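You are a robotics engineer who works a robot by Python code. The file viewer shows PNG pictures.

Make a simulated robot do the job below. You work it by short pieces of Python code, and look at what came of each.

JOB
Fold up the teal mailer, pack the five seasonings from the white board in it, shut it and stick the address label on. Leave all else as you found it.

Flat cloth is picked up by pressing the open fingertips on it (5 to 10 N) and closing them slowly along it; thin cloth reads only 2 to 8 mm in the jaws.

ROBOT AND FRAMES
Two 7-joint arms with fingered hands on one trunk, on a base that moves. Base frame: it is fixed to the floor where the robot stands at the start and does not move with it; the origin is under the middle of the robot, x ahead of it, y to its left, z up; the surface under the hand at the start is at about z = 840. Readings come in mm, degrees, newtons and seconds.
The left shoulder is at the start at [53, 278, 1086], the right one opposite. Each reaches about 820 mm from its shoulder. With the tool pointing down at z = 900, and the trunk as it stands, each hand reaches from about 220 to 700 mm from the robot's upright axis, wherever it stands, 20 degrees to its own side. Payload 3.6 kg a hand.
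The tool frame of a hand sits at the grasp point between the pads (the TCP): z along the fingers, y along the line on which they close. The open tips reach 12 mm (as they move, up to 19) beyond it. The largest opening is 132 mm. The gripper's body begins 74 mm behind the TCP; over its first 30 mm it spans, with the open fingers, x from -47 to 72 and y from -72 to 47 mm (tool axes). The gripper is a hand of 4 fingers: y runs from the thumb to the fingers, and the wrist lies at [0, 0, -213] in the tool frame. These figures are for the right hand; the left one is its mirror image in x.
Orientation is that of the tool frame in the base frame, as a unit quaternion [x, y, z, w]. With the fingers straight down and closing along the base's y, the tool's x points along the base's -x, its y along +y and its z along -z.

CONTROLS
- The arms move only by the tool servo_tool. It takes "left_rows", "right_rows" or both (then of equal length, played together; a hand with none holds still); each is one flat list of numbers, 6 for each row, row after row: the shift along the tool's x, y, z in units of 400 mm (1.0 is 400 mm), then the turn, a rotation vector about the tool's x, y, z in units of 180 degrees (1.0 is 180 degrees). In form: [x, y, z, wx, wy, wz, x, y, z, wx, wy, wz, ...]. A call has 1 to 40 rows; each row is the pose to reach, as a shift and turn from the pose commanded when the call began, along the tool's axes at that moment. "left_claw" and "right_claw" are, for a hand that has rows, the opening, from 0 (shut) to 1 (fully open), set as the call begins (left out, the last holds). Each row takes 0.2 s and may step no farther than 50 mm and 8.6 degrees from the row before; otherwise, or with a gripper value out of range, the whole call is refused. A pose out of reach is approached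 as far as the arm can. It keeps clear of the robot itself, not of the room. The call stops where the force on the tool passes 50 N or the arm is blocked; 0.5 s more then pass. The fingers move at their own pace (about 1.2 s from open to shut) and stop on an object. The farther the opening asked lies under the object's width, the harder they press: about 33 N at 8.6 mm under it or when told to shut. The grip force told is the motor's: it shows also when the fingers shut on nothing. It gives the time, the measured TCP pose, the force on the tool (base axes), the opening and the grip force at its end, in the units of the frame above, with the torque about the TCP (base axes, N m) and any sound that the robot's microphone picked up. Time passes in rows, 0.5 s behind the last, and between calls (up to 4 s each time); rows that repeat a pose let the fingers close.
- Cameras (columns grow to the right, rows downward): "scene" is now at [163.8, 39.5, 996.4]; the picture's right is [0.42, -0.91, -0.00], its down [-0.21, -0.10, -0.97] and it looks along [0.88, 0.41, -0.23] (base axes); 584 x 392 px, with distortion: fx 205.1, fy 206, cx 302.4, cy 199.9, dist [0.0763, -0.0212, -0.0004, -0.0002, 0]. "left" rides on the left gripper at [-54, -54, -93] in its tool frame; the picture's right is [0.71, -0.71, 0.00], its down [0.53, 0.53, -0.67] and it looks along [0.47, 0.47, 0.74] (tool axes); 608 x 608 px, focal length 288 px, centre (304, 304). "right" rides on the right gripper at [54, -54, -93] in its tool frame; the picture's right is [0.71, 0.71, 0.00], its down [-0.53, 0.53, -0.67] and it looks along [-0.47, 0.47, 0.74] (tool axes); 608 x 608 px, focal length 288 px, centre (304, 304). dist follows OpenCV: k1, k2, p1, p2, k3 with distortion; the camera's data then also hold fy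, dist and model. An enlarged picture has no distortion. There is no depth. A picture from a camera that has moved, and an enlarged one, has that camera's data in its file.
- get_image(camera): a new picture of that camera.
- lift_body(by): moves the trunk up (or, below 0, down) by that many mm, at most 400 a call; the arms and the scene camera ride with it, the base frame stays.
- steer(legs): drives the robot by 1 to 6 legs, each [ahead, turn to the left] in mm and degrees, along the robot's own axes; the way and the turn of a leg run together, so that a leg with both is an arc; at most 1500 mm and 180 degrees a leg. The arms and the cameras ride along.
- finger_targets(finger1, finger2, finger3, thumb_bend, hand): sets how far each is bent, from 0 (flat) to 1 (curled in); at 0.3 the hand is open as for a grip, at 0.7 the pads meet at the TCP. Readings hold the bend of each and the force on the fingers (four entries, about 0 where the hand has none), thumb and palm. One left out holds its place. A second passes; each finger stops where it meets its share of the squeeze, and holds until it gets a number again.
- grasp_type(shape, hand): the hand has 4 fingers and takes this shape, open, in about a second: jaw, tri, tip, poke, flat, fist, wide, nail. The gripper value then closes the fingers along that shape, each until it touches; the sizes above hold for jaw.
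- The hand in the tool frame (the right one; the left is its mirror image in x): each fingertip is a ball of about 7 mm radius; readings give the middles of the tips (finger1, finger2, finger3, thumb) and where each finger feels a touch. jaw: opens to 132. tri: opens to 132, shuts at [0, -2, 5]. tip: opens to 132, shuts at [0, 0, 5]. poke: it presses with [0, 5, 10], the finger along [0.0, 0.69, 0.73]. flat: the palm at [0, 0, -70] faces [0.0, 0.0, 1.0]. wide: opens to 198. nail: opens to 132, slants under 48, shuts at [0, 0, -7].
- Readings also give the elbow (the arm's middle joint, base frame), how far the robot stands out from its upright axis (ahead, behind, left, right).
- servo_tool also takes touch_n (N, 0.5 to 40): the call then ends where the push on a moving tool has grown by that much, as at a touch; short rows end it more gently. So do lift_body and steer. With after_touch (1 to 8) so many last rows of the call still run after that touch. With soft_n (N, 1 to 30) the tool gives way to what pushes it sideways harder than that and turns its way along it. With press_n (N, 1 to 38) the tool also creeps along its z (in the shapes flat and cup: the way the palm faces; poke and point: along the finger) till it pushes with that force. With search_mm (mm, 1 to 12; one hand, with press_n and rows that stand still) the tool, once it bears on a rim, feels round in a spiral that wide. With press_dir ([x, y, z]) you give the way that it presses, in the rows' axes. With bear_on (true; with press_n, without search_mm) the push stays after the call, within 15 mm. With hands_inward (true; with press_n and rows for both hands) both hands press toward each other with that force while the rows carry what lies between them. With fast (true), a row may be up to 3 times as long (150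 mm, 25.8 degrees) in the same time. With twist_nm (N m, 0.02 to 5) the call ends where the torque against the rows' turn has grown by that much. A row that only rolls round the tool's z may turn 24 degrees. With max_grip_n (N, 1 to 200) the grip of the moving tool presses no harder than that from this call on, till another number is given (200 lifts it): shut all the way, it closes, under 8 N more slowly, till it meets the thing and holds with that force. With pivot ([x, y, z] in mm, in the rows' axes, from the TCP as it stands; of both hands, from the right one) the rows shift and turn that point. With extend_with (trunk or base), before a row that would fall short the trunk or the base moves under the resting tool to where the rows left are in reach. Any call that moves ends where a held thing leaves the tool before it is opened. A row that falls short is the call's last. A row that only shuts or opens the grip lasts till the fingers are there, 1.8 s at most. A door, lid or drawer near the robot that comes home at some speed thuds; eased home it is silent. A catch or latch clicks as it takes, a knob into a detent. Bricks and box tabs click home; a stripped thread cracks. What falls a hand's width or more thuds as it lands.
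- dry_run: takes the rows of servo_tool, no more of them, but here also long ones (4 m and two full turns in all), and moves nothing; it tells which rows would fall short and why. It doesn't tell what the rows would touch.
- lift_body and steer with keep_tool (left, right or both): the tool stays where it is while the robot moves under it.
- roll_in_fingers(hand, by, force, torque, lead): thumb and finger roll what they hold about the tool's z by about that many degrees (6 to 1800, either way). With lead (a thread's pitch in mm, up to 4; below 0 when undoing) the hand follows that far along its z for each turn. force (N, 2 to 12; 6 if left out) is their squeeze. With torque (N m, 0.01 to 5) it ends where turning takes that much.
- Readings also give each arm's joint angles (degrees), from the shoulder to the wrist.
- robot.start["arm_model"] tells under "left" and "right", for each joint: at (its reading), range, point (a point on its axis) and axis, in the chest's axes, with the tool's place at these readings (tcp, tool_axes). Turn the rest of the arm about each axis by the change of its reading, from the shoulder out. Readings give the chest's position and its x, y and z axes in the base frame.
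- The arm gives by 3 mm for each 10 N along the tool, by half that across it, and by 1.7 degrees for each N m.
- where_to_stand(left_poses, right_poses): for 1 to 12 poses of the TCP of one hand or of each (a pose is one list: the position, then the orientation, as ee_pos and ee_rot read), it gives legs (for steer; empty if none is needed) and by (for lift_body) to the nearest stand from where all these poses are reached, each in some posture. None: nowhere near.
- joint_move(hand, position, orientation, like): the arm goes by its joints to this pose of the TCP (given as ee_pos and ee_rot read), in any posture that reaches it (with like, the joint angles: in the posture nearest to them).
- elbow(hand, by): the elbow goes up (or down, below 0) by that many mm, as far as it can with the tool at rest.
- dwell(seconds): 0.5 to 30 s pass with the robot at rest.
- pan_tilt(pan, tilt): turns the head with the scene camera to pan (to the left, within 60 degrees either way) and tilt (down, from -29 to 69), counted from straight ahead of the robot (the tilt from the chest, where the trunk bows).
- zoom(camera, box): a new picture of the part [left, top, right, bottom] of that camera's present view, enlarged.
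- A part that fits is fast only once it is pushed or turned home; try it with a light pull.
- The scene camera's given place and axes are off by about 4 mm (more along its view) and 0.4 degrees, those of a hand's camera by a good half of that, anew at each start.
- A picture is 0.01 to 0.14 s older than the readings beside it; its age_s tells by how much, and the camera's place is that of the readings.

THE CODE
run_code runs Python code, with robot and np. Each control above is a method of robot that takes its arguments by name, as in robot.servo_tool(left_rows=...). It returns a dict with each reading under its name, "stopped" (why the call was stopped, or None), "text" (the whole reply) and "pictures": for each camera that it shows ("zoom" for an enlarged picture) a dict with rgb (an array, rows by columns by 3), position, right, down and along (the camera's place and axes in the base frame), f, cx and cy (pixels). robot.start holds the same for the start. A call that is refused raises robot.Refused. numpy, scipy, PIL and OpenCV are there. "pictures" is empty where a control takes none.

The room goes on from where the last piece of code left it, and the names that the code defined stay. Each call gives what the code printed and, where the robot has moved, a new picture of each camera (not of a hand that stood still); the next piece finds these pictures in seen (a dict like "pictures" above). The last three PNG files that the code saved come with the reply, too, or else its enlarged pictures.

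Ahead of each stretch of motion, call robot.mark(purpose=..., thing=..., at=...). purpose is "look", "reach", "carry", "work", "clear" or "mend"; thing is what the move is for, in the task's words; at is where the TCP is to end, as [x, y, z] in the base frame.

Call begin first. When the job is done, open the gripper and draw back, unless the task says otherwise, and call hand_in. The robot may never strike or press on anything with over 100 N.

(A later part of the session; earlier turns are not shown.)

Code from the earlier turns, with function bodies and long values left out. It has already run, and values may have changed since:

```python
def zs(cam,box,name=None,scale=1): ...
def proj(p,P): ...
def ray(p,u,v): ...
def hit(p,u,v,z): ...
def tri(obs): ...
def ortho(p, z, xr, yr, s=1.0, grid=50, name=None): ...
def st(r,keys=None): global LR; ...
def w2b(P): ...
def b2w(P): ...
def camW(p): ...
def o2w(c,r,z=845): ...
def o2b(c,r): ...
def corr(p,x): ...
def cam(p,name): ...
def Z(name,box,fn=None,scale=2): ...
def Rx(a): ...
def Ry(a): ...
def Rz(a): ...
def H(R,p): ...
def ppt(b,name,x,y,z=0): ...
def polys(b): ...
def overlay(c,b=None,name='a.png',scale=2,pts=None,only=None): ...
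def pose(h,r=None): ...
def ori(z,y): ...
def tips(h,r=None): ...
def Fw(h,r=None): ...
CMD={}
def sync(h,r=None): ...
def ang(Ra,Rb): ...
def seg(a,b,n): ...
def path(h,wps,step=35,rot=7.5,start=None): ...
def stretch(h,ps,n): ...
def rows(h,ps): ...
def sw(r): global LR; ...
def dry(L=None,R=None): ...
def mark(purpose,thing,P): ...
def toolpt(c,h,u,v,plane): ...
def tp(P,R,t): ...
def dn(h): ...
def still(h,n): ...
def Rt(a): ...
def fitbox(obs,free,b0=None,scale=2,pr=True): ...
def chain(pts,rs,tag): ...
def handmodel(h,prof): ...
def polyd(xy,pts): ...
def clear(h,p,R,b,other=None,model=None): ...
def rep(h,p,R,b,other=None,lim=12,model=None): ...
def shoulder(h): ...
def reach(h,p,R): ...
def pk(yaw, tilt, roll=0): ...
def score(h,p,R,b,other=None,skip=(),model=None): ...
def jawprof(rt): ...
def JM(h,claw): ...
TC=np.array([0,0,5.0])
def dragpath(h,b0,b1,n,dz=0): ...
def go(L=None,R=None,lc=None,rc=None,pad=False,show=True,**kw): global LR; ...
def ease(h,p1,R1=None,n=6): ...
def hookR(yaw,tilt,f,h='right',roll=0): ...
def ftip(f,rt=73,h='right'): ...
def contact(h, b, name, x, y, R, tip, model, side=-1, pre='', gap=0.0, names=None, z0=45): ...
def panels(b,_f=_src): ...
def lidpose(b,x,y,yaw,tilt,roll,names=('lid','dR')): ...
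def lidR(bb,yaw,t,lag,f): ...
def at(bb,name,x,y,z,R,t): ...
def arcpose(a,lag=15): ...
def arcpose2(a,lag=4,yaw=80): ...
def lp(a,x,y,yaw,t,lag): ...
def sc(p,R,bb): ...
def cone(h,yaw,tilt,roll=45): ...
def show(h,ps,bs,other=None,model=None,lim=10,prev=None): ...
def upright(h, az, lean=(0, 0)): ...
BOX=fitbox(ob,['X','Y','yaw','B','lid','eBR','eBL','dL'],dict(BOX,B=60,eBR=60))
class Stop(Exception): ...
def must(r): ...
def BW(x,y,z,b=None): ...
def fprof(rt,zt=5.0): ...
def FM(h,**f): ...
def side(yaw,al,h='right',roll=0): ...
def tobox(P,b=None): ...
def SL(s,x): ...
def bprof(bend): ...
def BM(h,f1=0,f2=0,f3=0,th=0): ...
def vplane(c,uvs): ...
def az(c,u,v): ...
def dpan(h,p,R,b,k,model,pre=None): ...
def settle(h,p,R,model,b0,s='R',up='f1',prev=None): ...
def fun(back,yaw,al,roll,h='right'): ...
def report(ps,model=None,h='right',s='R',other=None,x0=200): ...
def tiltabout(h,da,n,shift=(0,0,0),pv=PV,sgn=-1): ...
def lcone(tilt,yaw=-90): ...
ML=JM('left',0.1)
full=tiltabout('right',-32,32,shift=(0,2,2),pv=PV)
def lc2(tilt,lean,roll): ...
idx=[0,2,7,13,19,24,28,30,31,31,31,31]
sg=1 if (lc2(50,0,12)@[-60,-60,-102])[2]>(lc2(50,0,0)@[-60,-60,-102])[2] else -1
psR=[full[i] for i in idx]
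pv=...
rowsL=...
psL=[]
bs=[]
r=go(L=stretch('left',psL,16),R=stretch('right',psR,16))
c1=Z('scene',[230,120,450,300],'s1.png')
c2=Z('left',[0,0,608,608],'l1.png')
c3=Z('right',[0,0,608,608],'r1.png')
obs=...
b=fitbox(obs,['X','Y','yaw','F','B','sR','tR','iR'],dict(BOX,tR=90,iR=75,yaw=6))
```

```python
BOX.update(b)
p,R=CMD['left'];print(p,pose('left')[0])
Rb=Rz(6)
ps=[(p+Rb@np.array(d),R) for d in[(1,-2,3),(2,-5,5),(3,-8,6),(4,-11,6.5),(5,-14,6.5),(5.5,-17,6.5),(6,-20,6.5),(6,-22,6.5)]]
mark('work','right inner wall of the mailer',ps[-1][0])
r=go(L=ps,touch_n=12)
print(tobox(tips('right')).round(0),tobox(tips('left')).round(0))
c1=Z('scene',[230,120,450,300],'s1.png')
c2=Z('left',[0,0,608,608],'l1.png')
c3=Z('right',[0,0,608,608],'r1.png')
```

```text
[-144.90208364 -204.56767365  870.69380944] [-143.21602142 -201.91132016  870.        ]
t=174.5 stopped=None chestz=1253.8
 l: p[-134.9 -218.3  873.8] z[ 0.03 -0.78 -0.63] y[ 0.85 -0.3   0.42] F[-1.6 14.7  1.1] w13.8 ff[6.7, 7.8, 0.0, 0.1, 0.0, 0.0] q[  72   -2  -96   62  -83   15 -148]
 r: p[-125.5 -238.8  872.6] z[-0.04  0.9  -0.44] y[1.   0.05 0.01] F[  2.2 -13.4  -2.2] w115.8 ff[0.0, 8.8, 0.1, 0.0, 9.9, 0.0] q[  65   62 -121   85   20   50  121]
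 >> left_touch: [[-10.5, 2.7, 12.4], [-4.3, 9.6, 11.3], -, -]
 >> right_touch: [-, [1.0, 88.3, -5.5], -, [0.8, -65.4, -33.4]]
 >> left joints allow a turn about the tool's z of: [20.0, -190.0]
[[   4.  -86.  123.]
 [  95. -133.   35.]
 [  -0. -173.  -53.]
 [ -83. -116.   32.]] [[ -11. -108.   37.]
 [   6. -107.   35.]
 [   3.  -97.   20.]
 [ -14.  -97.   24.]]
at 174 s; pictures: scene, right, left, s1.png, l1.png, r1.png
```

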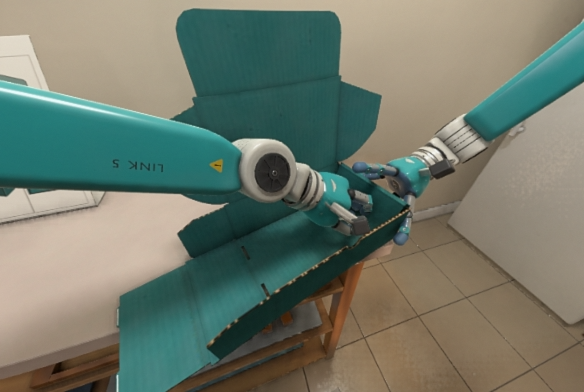

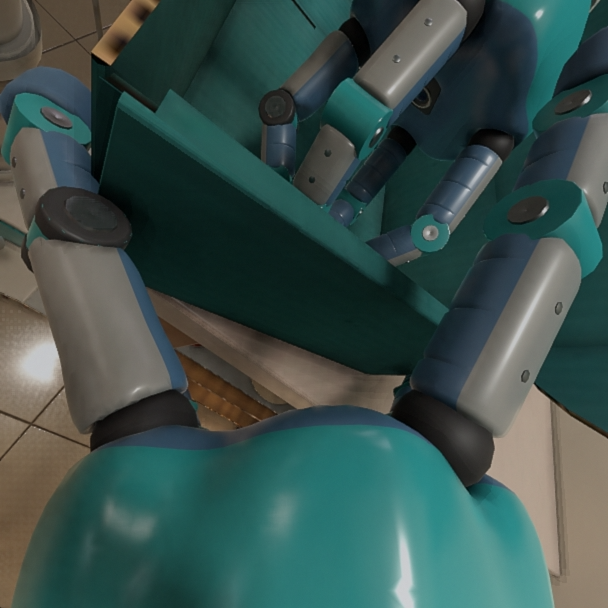

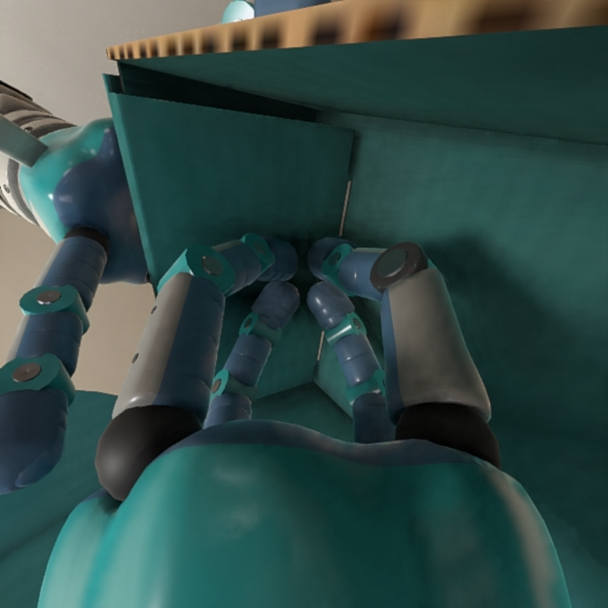

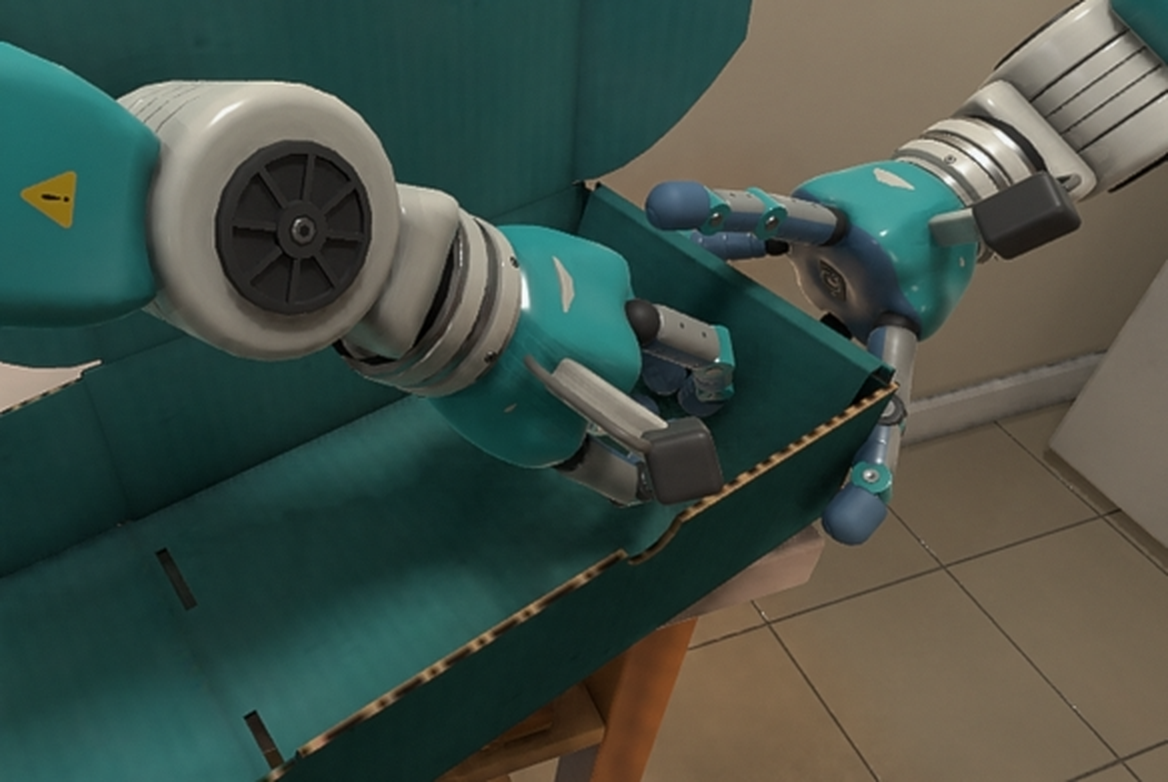

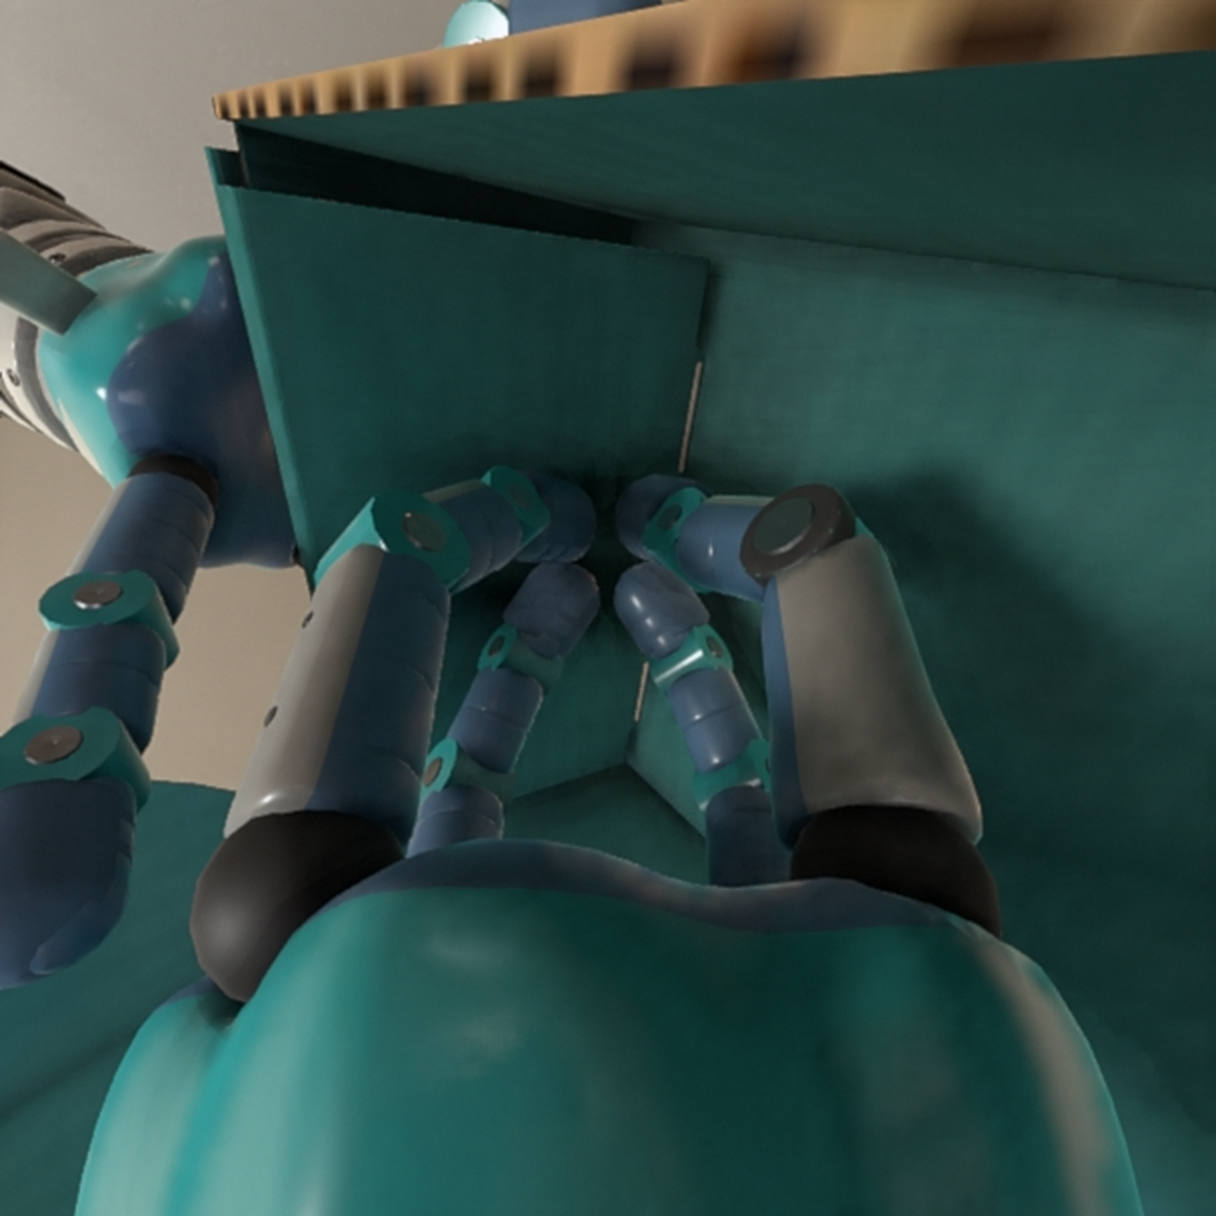

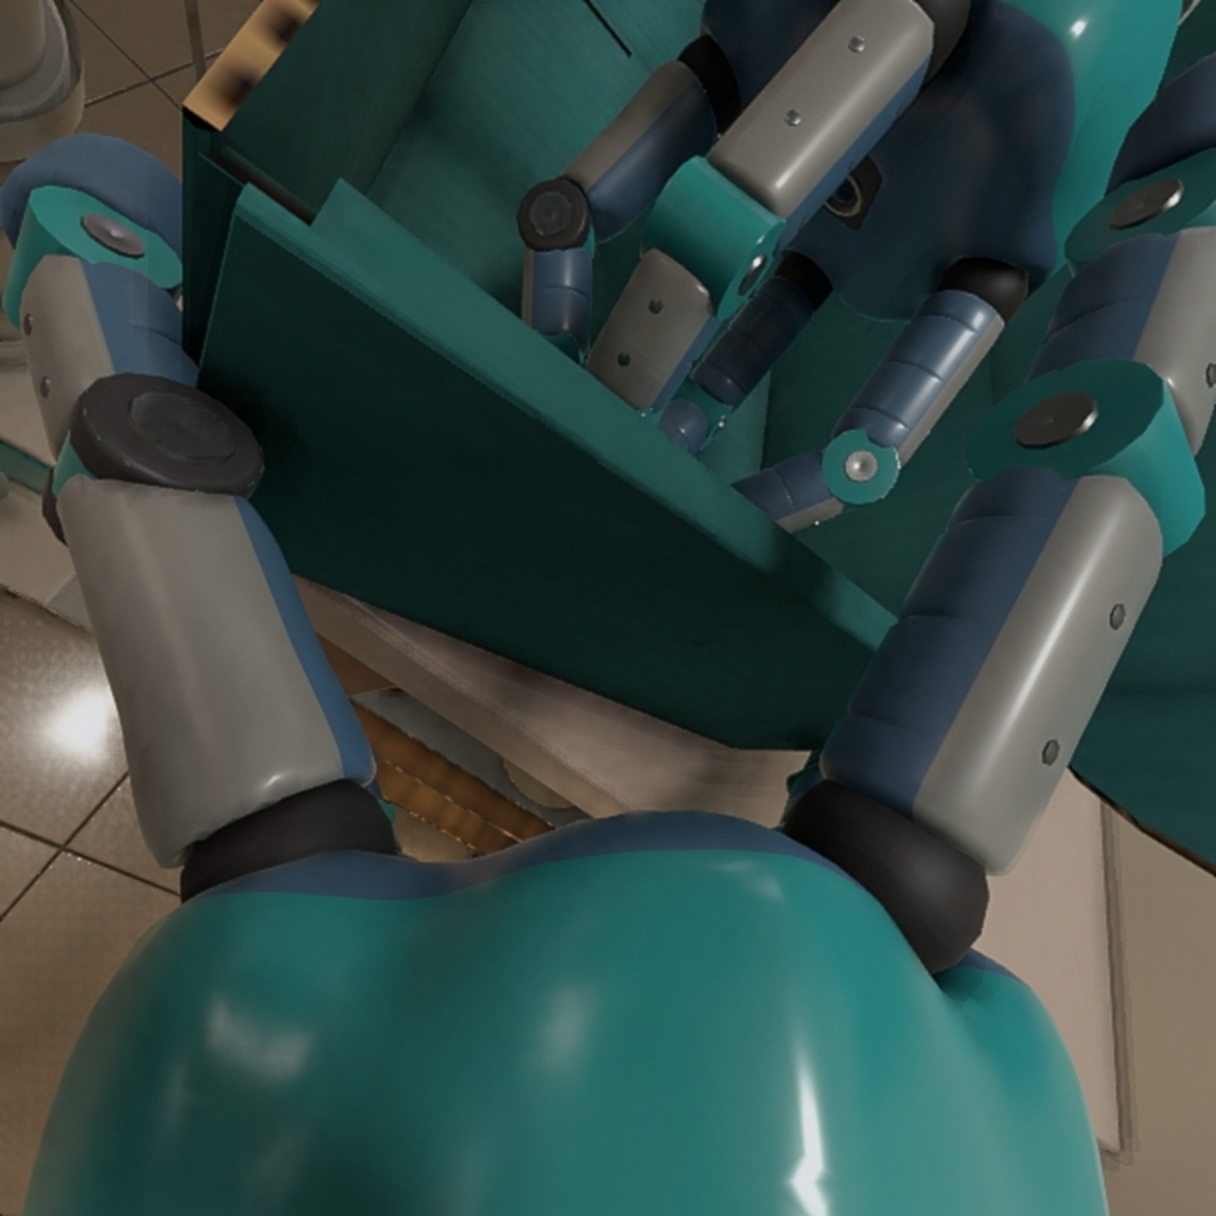

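```python
obs=[(c1,(896,384),('F',-153,-116.5,0)),(c1,(622,552),('F',-153,11,0)),(c1,(574,182),('lid',153.5,-109,1.5)),(c1,(100,362),('lid',153.5,109,1.5)),(c1,(300,753),('F',-153,116.5,0)),
(c1,(161,550),SL(1,55.5)),(c1,(191,607),SL(1,24.5)),(c1,(250,713),SL(1,-24.5)),(c1,(277,768),SL(1,-55.5)),(c3,(738,748),('sR',76.5,-119.3,-1.5)),(c3,(238,195),('sR',-76.5,-197,-1.5)),(c3,(342,178),('iR',-72.5,-203.4,-1.5)),(c3,(183,105),('F',-153,-116.5,-1.5)),
(c2,(710,261),('iR',-70,-278.3,-1.5)),(c2,(627,762),('iR',70,-278.3,-1.5)),(c2,(232,187),('iR',-72.5,-203.4,-1.5)),(c2,(214,106),('F',-153,-116.5,0))]
b=fitbox(obs,['X','Y','yaw','F','B','sR','tR','iR'],dict(BOX,yaw=14))
b=fitbox(obs,['X','Y','yaw','F','B','sR','tR','iR','pitch','roll','dz'],b)
overlay(c1,b,'a.png');overlay(c2,b,'b.png')
print(tobox(tips('right'),b).round(0),tobox(tips('left'),b).round(0),rep('left',*pose('left'),b,pose('right'),lim=20,model=ML))
def com(b):
    m=0;c=0
    for k,(T,pts) in panels(b).items():
        q=np.array(pts,float);x,y=q[:,0],q[:,1];cr=x*np.roll(y,-1)-np.roll(x,-1)*y;A=cr.sum()/2
        g=np.array([((x+np.roll(x,-1))*cr).sum()/(6*A),((y+np.roll(y,-1))*cr).sum()/(6*A),0,1]);m+=abs(A);c=c+abs(A)*(T@g)[:3]
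    return c/m,m
print(com(b))
```

```text
{'X': -141.4, 'Y': -134.1, 'yaw': 11.8, 'F': 86.6, 'B': 83.7, 'sR': 89.9, 'tR': 86.8, 'iR': 78.4} res [ -6.   6.  -7.   1.  -4.   8.   2.  -2. -12.  -5.  -3.  -2.  -3.  -2.  -7.  -2.   7.  21.  -9.   7.   5.  18.  10.  -8.  -3.  14.   9. -16.  -3.  -6.  12.
 -19.  17. -18.]
{'X': -141.2, 'Y': -134.8, 'yaw': 12.4, 'F': 87.0, 'B': 85.4, 'sR': 89.8, 'tR': 106.5, 'iR': 57.8, 'pitch': -0.9, 'roll': -0.4, 'dz': 2.9} res [ -3.  -2.  -2.  -2.  -1.   1.   2.  -1.  -5.  -3.  -3.  -5.  -2.  -4.  -4.  -3.  12.  21.   6.   8.   6.   6.   6.   1.   5.   3.   4. -10.  -7.   2.   6.
 -19.  -5. -15.]
[[  -1.  -72.  120.]
 [  84. -126.   30.]
 [ -16. -157.  -57.]
 [ -92.  -93.   30.]] [[-19. -92.  34.]
 [ -2. -92.  31.]
 [ -4. -82.  17.]
 [-22. -81.  21.]] iR/f2d:-1.8 iR/f1d:-0.2 iR/f3d:6.2 iR/thd:7.8 base/f3d:8.1 base/thd:11.5 lid/wrist:11.7
(array([-118.77472808, -117.01821167,  913.91557753]), np.float64(199315.39999999997))
at 174 s; pictures: a.png, b.png
```

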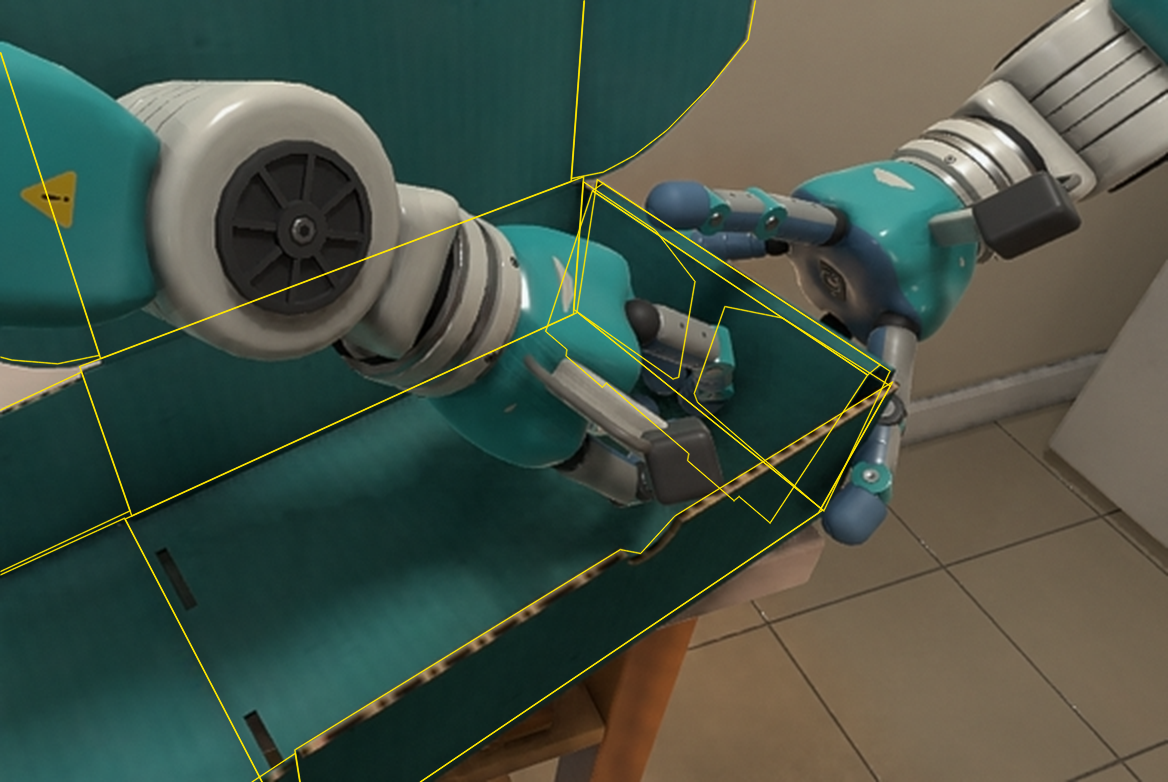

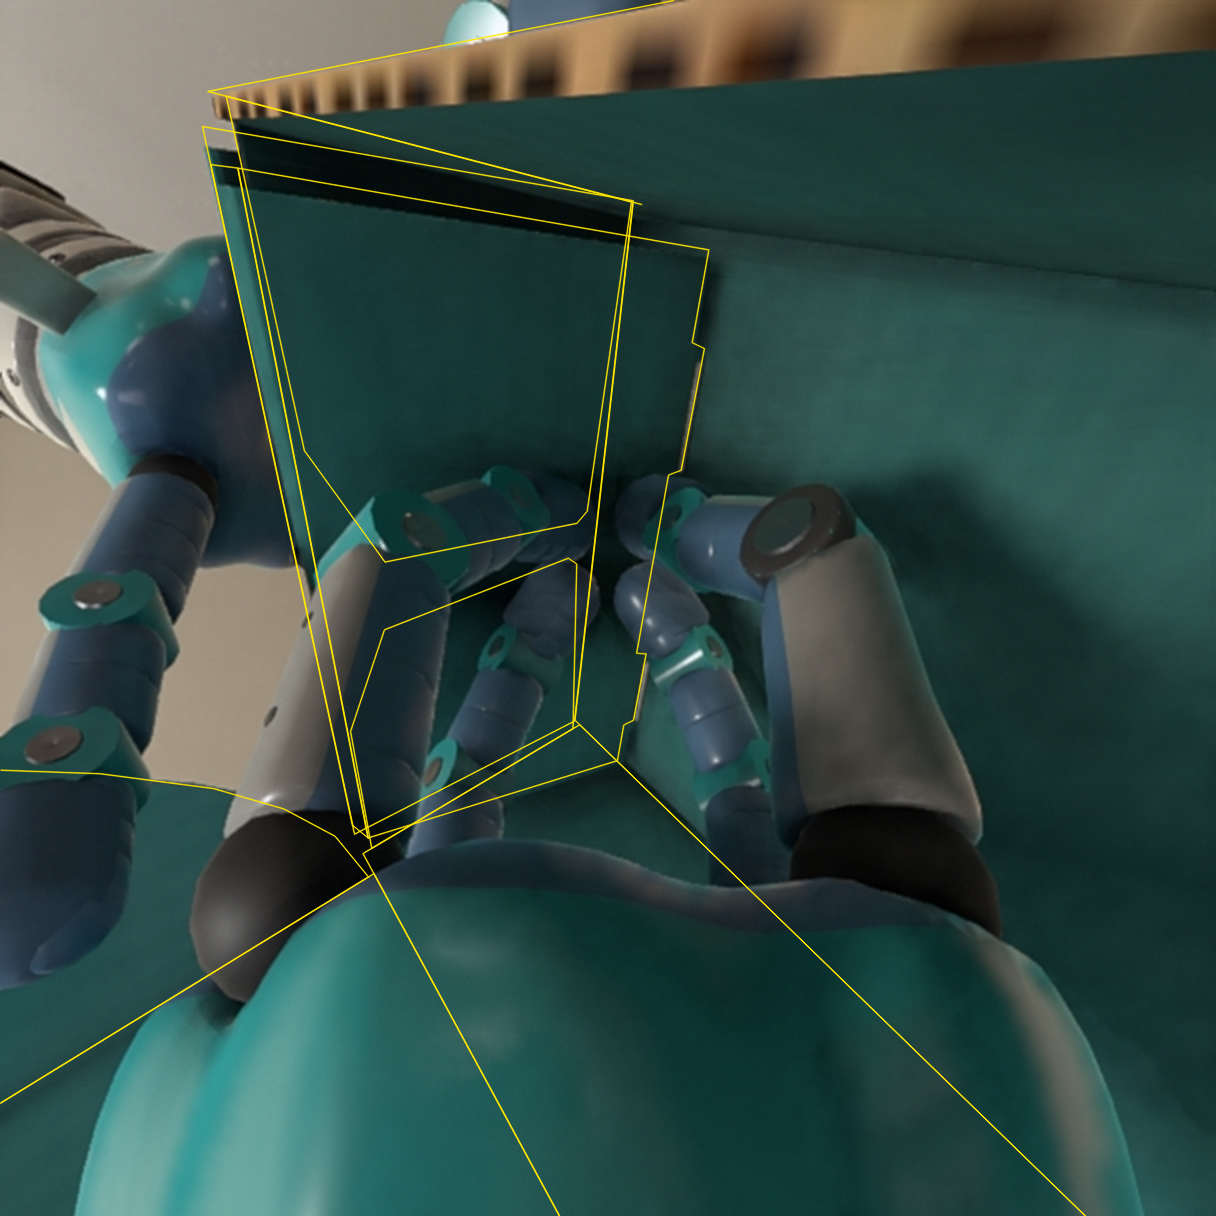

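```python
BOX.update(X=-141.4,Y=-134.1,yaw=12.0,F=87,B=84,sR=90,tR=92,iR=73)
mark('mend','right side of the mailer',pose('right')[0])
r=robot.finger_targets(finger2=0.0,hand='right');sw(r)
print(r['right_fingertips'],tobox(tips('right')).round(0),tobox(tips('left')).round(0))
c1=Z('scene',[230,120,450,300],'s1.png')
c2=Z('left',[0,0,608,608],'l1.png')
c3=Z('right',[0,0,608,608],'r1.png')
```

```text
t=175.8 stopped=None chestz=1253.7
 l: p[-135.3 -220.4  873.1] z[ 0.03 -0.78 -0.63] y[ 0.85 -0.3   0.42] F[-2.7 10.6  2.3] w13.0 ff[3.1, 7.5, 0.0, 0.0, 0.1, 0.0] q[  71   -2  -96   62  -83   15 -148]
 r: p[-125.8 -235.2  873.5] z[-0.05  0.9  -0.43] y[1.   0.06 0.01] F[  1.8 -10.4  -0.8] w117.6 ff[0.0, 4.7, 0.0, 0.0, 7.8, 0.1] q[  65   62 -120   85   20   50  121]
 >> left_mean force: [-5.48, 9.87, 1.67]
 >> left_touch: [[-15.1, 3.5, 14.2], [-3.8, 12.8, 12.9], -, -]
 >> right_mean force: [5.43, -9.91, -1.42]
 >> right_touch: [-, [2.2, 90.1, -11.0], -, [1.2, -63.3, -38.1]]
[[97.7, -0.5, -9.8], [0.2, 98.4, -11.0], [-98.8, 0.1, -10.9], [-0.1, -89.3, -4.9]] [[  -2.  -69.  124.]
 [  90. -127.   38.]
 [ -13. -154.  -52.]
 [ -95.  -93.   33.]] [[-22. -96.  38.]
 [ -2. -98.  34.]
 [ -5. -84.  19.]
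 [-22. -83.  23.]]
at 176 s; pictures: scene, s1.png, l1.png, r1.png
```

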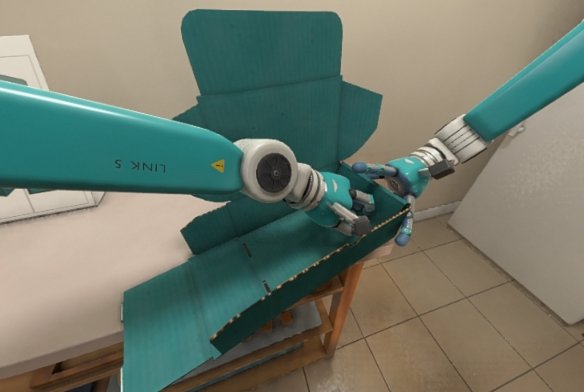

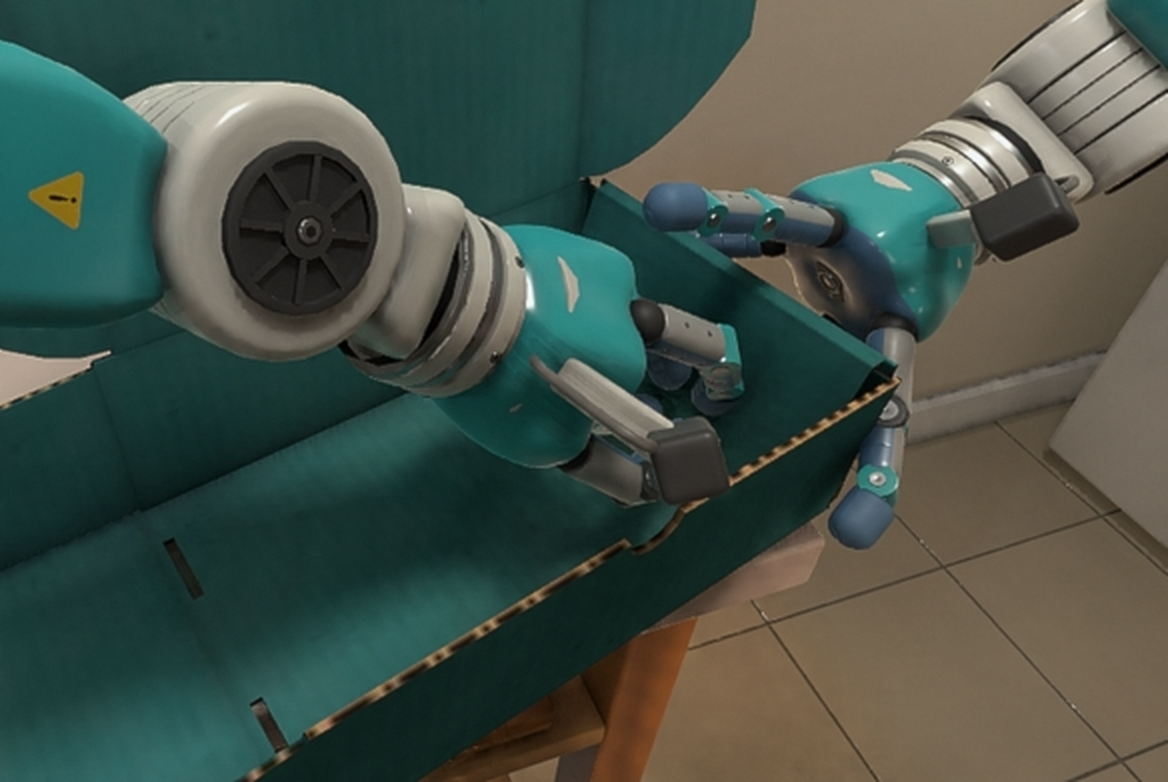

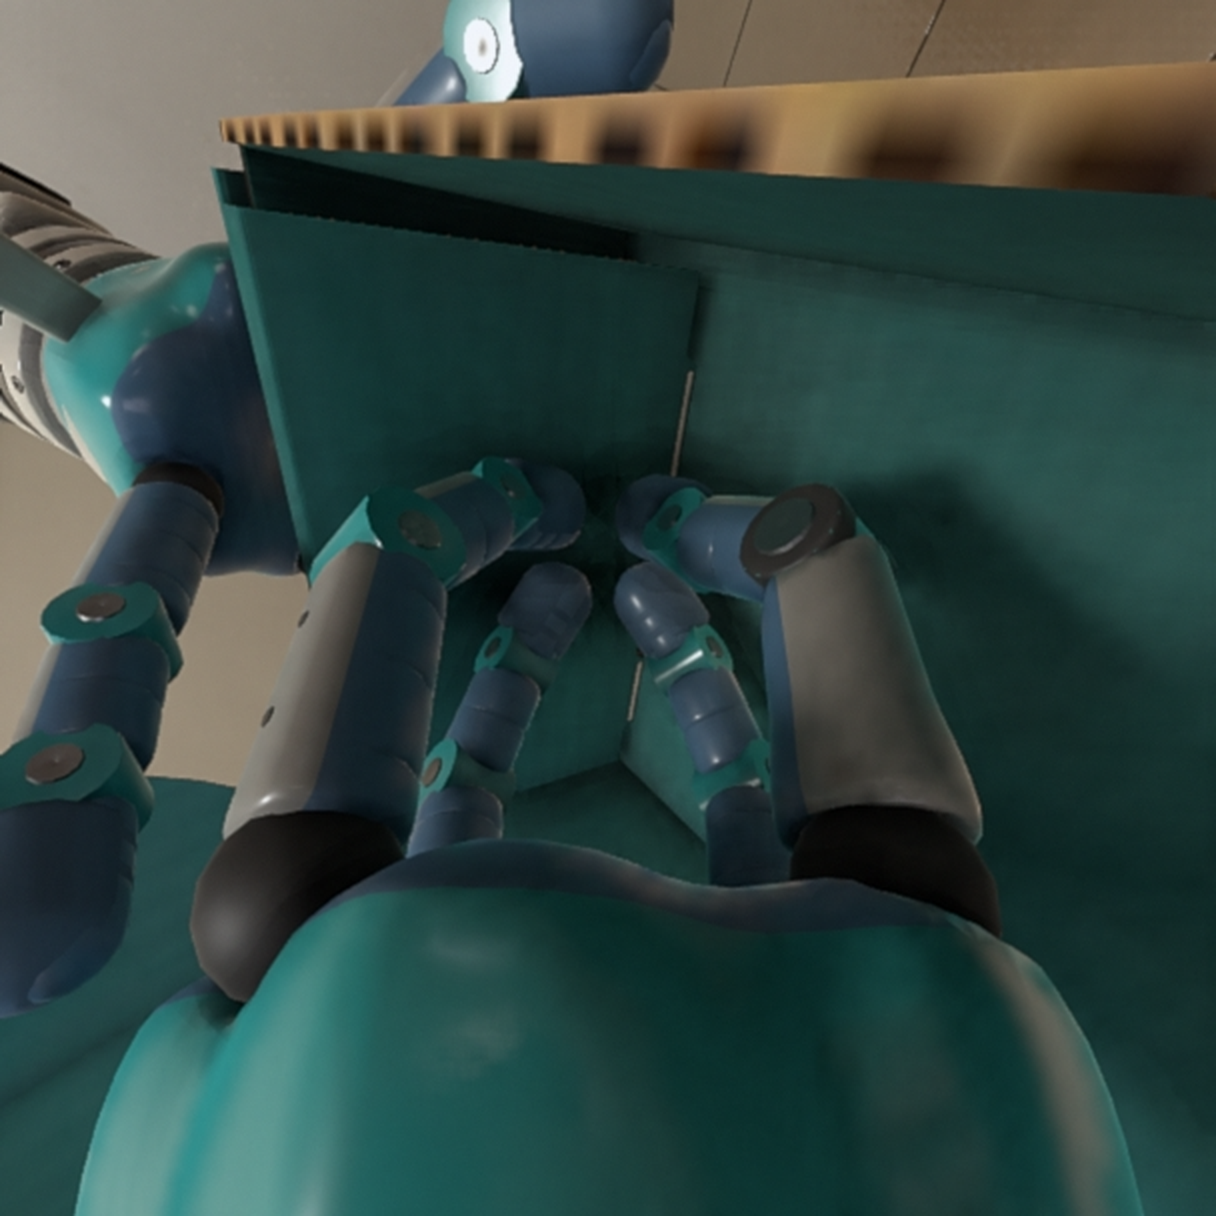

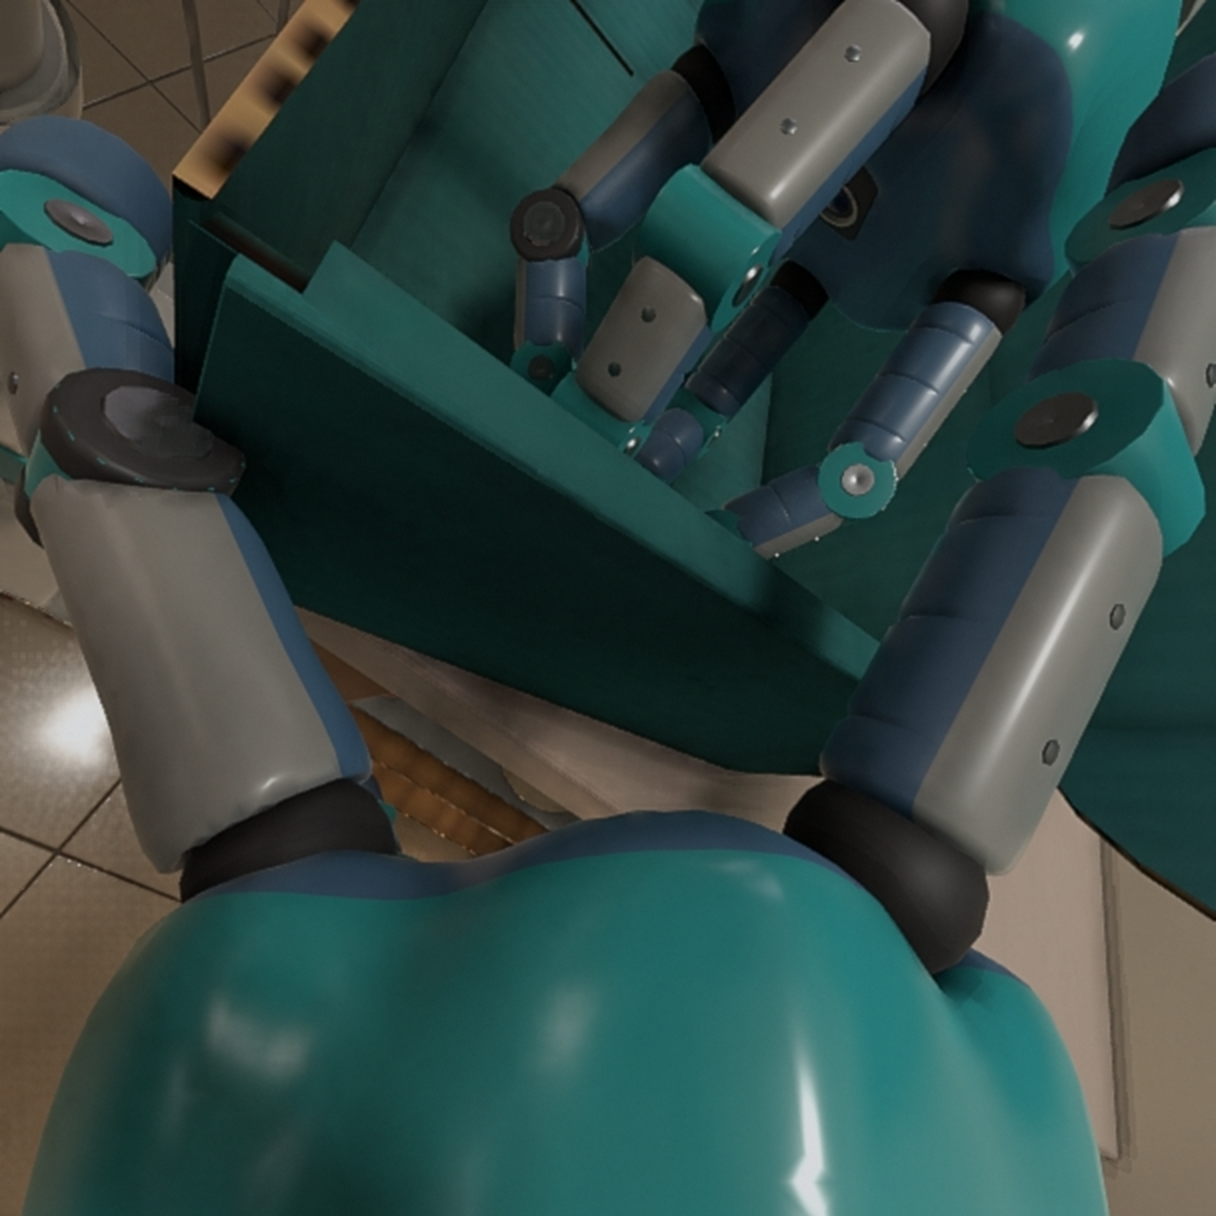

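```python
obs=[(c1,(900,379),('F',-153,-116.5,0)),(c1,(627,542),('F',-153,11,0)),(c1,(581,179),('lid',153.5,-109,1.5)),(c1,(109,353),('lid',153.5,109,1.5)),(c1,(309,736),('F',-153,116.5,0)),
(c1,(168,540),SL(1,55.5)),(c1,(198,596),SL(1,24.5)),(c1,(255,699),SL(1,-24.5)),(c1,(282,750),SL(1,-55.5)),(c3,(735,770),('sR',76.5,-119.3,-1.5)),(c3,(232,262),('sR',-76.5,-197,-1.5)),(c3,(335,240),('iR',-72.5,-203.4,-1.5)),(c3,(174,175),('F',-153,-116.5,-1.5)),
(c2,(700,272),('iR',-70,-278.3,-1.5)),(c2,(622,760),('iR',70,-278.3,-1.5)),(c2,(238,207),('iR',-72.5,-203.4,-1.5)),(c2,(220,130),('F',-153,-116.5,0))]
b=fitbox(obs,['X','Y','yaw','F','B','sR','tR','iR','pitch','roll','dz'],BOX)
b=fitbox(obs,['X','Y','yaw','F','B','sR','tR','iR'],BOX);BOX.update(b)
print(tobox(tips('left')).round(0),CMD['left'][0]-pose('left')[0])
for tl,ro,y in((43,0,-278),(43,5,-270),(40,0,-267),(43,0,-266),(46,0,-265)):
    R=lc2(tl,-2,sg*ro);p=contact('left',BOX,'iR',-3,y,R,TC,ML);print(tl,ro,y,tobox(p).round(0),rep('left',p,R,BOX,pose('right'),lim=22,model=ML))
```

```text
{'X': -139.3, 'Y': -138.4, 'yaw': 12.0, 'F': 87.0, 'B': 85.5, 'sR': 89.8, 'tR': 108.5, 'iR': 55.4, 'pitch': -0.8, 'roll': 0.1, 'dz': 3.7} res [ -2.  -2.   1.  -4.   0.   1.   4.  -4.  -4.  -6.  -2.  -6.  -1.  -4.  -1.  -2.  14.  25.   8.   8.   4.   8.   8.  -0.   5.  -0.   5. -10.  -7.  -0.   9.
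 -19.  -2. -14.]
{'X': -138.9, 'Y': -138.3, 'yaw': 11.2, 'F': 86.6, 'B': 83.2, 'sR': 89.8, 'tR': 87.0, 'iR': 77.3} res [ -4.   5.  -6.   1.  -4.   7.   5.  -3. -12.  -6.  -0.  -3.  -1.  -2.  -4.  -1.  10.  25.  -6.   9.   2.  19.  13. -10.  -1.   9.  11. -14.  -3.  -7.  13.
 -18.  20. -17.]
[[-22. -92.  38.]
 [ -2. -94.  34.]
 [ -5. -80.  19.]
 [-23. -79.  23.]] [-1.29659146 -5.43142563  4.09380944]
43 0 -278 [ -3. -76.  14.] base/f3d:-5.7 base/thd:-5.0 F/cam:-3.7 table/f3d:-2.7 table/thd:-2.0 iR/f2d:-0.4 iR/f1d:-0.2
43 5 -270 [ -3. -78.  21.] iR/f1d:-0.1 iR/f2d:0.6 base/f3d:1.6 base/thd:3.4 table/f3d:4.6 table/thd:6.4 hand/palm:7.9
40 0 -267 [ -3. -79.  25.] iR/f2d:-0.3 iR/f1d:-0.1 hand/palm:0.1 base/f3d:5.4 base/thd:6.1 table/f3d:8.4 table/thd:9.1
43 0 -266 [ -3. -80.  25.] iR/f2d:-0.4 iR/f1d:-0.2 hand/palm:3.8 base/f3d:5.9 base/thd:6.5 F/cam:7.1 table/f3d:8.9
46 0 -265 [ -3. -80.  26.] iR/f2d:-0.4 iR/f1d:-0.2 F/cam:4.4 base/f3d:6.3 base/thd:7.0 hand/palm:7.7 iR/f3d:8.6
at 176 s; pictures: none, as the robot has not moved
```

```python
bf=dict(BOX,tR=80,iR=100)
for tl,ro,ln_ in((51,12,0),(51,20,0),(54,22,0),(50,22,-3),(48,15,-3),(56,30,0)):
  for bb in (BOX,bf):
    R=lc2(tl,ln_,sg*ro);p=contact('left',bb,'iR',-3,-266,R,TC,ML)
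    p=p-[0,0,dpan('left',p,R,bb,'base',ML)-2.5]
    T=tobox(p+np.array([[-13,0,5],[0,13,5]])@R.T)
    print(tl,ro,tobox(p).round(0),T[:,2].round(0),rep('left',p,R,dict(bb,iR=130),pose('right'),lim=16,model=ML))
print(lc2(51,0,12).round(2),CMD['left'][1].round(2))
```

```text
51 12 [ -3. -80.  23.] [29. 26.] base/f3d:2.5 table/f3d:5.5 base/thd:5.6 F/cam:5.8 table/thd:8.6 base/f3p:9.1 base/f3m:9.8
51 12 [ -3. -94.  23.] [29. 26.] base/f3d:2.5 eFR/f1d:3.0 eBR/f2d:5.5 table/f3d:5.5 base/thd:5.6 F/cam:5.8 sR/f1d:5.9
51 20 [ -3. -79.  24.] [30. 25.] base/f3d:2.5 table/f3d:5.5 base/thd:7.6 base/f3p:7.9 base/f3m:8.6 table/thd:10.6 table/f3p:10.9
51 20 [ -3. -93.  24.] [30. 25.] base/f3d:2.5 eFR/f1d:3.4 table/f3d:5.5 sR/f1d:6.3 hand/palm:7.4 eBR/f2d:7.5 base/thd:7.6
54 22 [ -3. -79.  24.] [31. 26.] base/f3d:2.5 base/f3p:5.5 table/f3d:5.5 base/f3m:6.2 base/thd:8.3 table/f3p:8.5 table/f3m:9.2
54 22 [ -3. -93.  24.] [31. 26.] base/f3d:2.5 eFR/f1d:3.3 base/f3p:5.5 table/f3d:5.5 base/f3m:6.2 sR/f1d:6.2 eBR/f2d:7.5
50 22 [ -3. -79.  24.] [31. 24.] base/f3d:2.5 table/f3d:5.5 base/f3p:7.9 base/f3m:8.6 base/thd:8.9 table/f3p:10.9 table/f3m:11.6
50 22 [ -3. -93.  24.] [31. 24.] base/f3d:2.5 eFR/f1d:3.1 table/f3d:5.5 hand/palm:5.8 sR/f1d:6.0 eBR/f2d:7.7 base/f3p:7.9
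48 15 [ -3. -79.  24.] [29. 25.] base/f3d:2.5 table/f3d:5.5 base/thd:7.2 base/f3p:10.1 table/thd:10.2 base/f3m:10.8 hand/palm:12.9
48 15 [ -3. -93.  24.] [29. 25.] base/f3d:2.5 hand/palm:3.2 eFR/f1d:3.3 table/f3d:5.5 sR/f1d:6.2 eBR/f2d:6.6 base/thd:7.2
56 30 [ -3. -80.  25.] [33. 25.] base/f3d:2.5 base/f3p:3.2 base/f3m:3.9 table/f3d:5.5 table/f3p:6.2 table/f3m:6.9 base/thd:10.5
56 30 [ -3. -93.  25.] [33. 25.] base/f3d:2.5 base/f3p:3.2 eFR/f1d:3.3 base/f3m:3.9 table/f3d:5.5 sR/f1d:6.2 table/f3p:6.2
[[ 0.43  0.89  0.15]
 [ 0.62 -0.17 -0.76]
 [-0.65  0.42 -0.63]] [[ 0.52  0.85  0.03]
 [ 0.55 -0.31 -0.78]
 [-0.65  0.42 -0.63]]
at 176 s; pictures: none, as the robot has not moved
```

```python
p,R=CMD['left'];pr,Rr=CMD['right']
Rn=lc2(51,0,sg*14)
print(ang(R,Rn))
Rb=Rz(BOX['yaw'])
pt=p+Rb@np.array([7,3.5,-12.5])
ps=path('left',[(pt,Rn)],step=4)
act=pt-(p-pose('left')[0])*[1,0.5,0]
print(tobox(act).round(0),rep('left',act,Rn,BOX,pose('right'),lim=14,model=ML))
mark('work','right inner wall of the mailer',act+Rb@np.array([0,-16,3]))
r=must(go(L=ps,R=path('right',[(pr+[0,0,-3],Rr)])))
print(tobox(tips('left')).round(0))
p,R=CMD['left'];dirY=[float(x) for x in R.T@(Rb@np.array([0,-1.0,0]))]
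ps=[(p+[0,0,min(6,0.8*i)],R) for i in range(1,13)]
r=go(L=ps,press_n=24,press_dir=dirY)
print(r['right_fingertips'],tobox(tips('right')).round(0),tobox(tips('left')).round(0))
c1=Z('scene',[230,120,450,300],'s1.png')
c2=Z('left',[0,0,608,608],'l1.png')
c3=Z('right',[0,0,608,608],'r1.png')
```

```text
10.078973409787089
[ -6. -80.  23.] iR/f1d:-1.5 iR/f2d:0.4 base/f3d:2.2 table/f3d:5.2 base/thd:5.8 iR/thd:5.9 iR/f3d:7.7
t=177.1 stopped=None chestz=1253.3
 l: p[-132.2 -218.8  865.6] z[ 0.14 -0.77 -0.62] y[ 0.9  -0.15  0.4 ] F[-5.9 10.2  6.3] w13.3 ff[4.5, 7.9, 0.0, 0.0, 0.1, 0.1] q[  69   -2  -96   65 -122   14 -104]
 r: p[-125.5 -235.7  870.6] z[-0.04  0.9  -0.43] y[1.   0.05 0.01] F[  4.  -10.9  -1.2] w117.6 ff[0.0, 7.1, 0.0, 0.0, 7.5, 0.1] q[  65   62 -120   85   20   50  121]
 >> left_touch: [[-13.6, 4.0, 12.9], [-3.2, 13.9, 13.5], -, -]
 >> right_touch: [-, [2.2, 90.3, -9.7], -, [2.0, -64.2, -37.6]]
 >> left joints allow a turn about the tool's z of: [130.0, -100.0]
 >> right joints allow a turn about the tool's z of: [70.0, -350.0]
[[-16. -92.  30.]
 [  4. -91.  26.]
 [ -3. -78.  12.]
 [-20. -80.  16.]]
t=180.0 stopped=None chestz=1253.4
 l: p[-123.3 -238.1  866.7] z[ 0.15 -0.76 -0.63] y[ 0.91 -0.16  0.4 ] F[-6.6 17.1 -0.5] w13.1 ff[12.2, 6.8, 0.1, 0.0, 0.0, 0.0] q[  74   -7 -101   58 -110   11 -108]
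 r: p[-122.9 -238.8  871.4] z[-0.04  0.9  -0.44] y[1.   0.05 0.01] F[  4.7 -18.4   0.4] w117.8 ff[0.1, 8.3, 0.0, 0.0, 10.5, 0.1] q[  65   62 -120   84   20   50  121]
 >> left_mean force: [-10.49, 13.75, -0.87]
 >> left_touch: [[-15.9, 4.5, 8.9], [-3.9, 13.3, 12.7], -, -]
 >> right_mean force: [10.71, -13.45, 1.29]
 >> right_touch: [-, [1.3, 90.7, -11.0], -, [2.5, -61.9, -40.4]]
 >> left joints allow a turn about the tool's z of: [0.0, -80.0]
[[97.7, -0.5, -9.8], [-0.3, 97.0, -9.3], [-98.8, 0.1, -10.9], [0.0, -89.2, -5.7]] [[  -1.  -68.  122.]
 [  91. -124.   35.]
 [ -10. -154.  -54.]
 [ -93.  -94.   31.]] [[ -10. -110.   30.]
 [   8. -110.   28.]
 [   2.  -98.   13.]
 [ -15. -100.   17.]]
at 180 s; pictures: scene, right, left, s1.png, l1.png, r1.png
```

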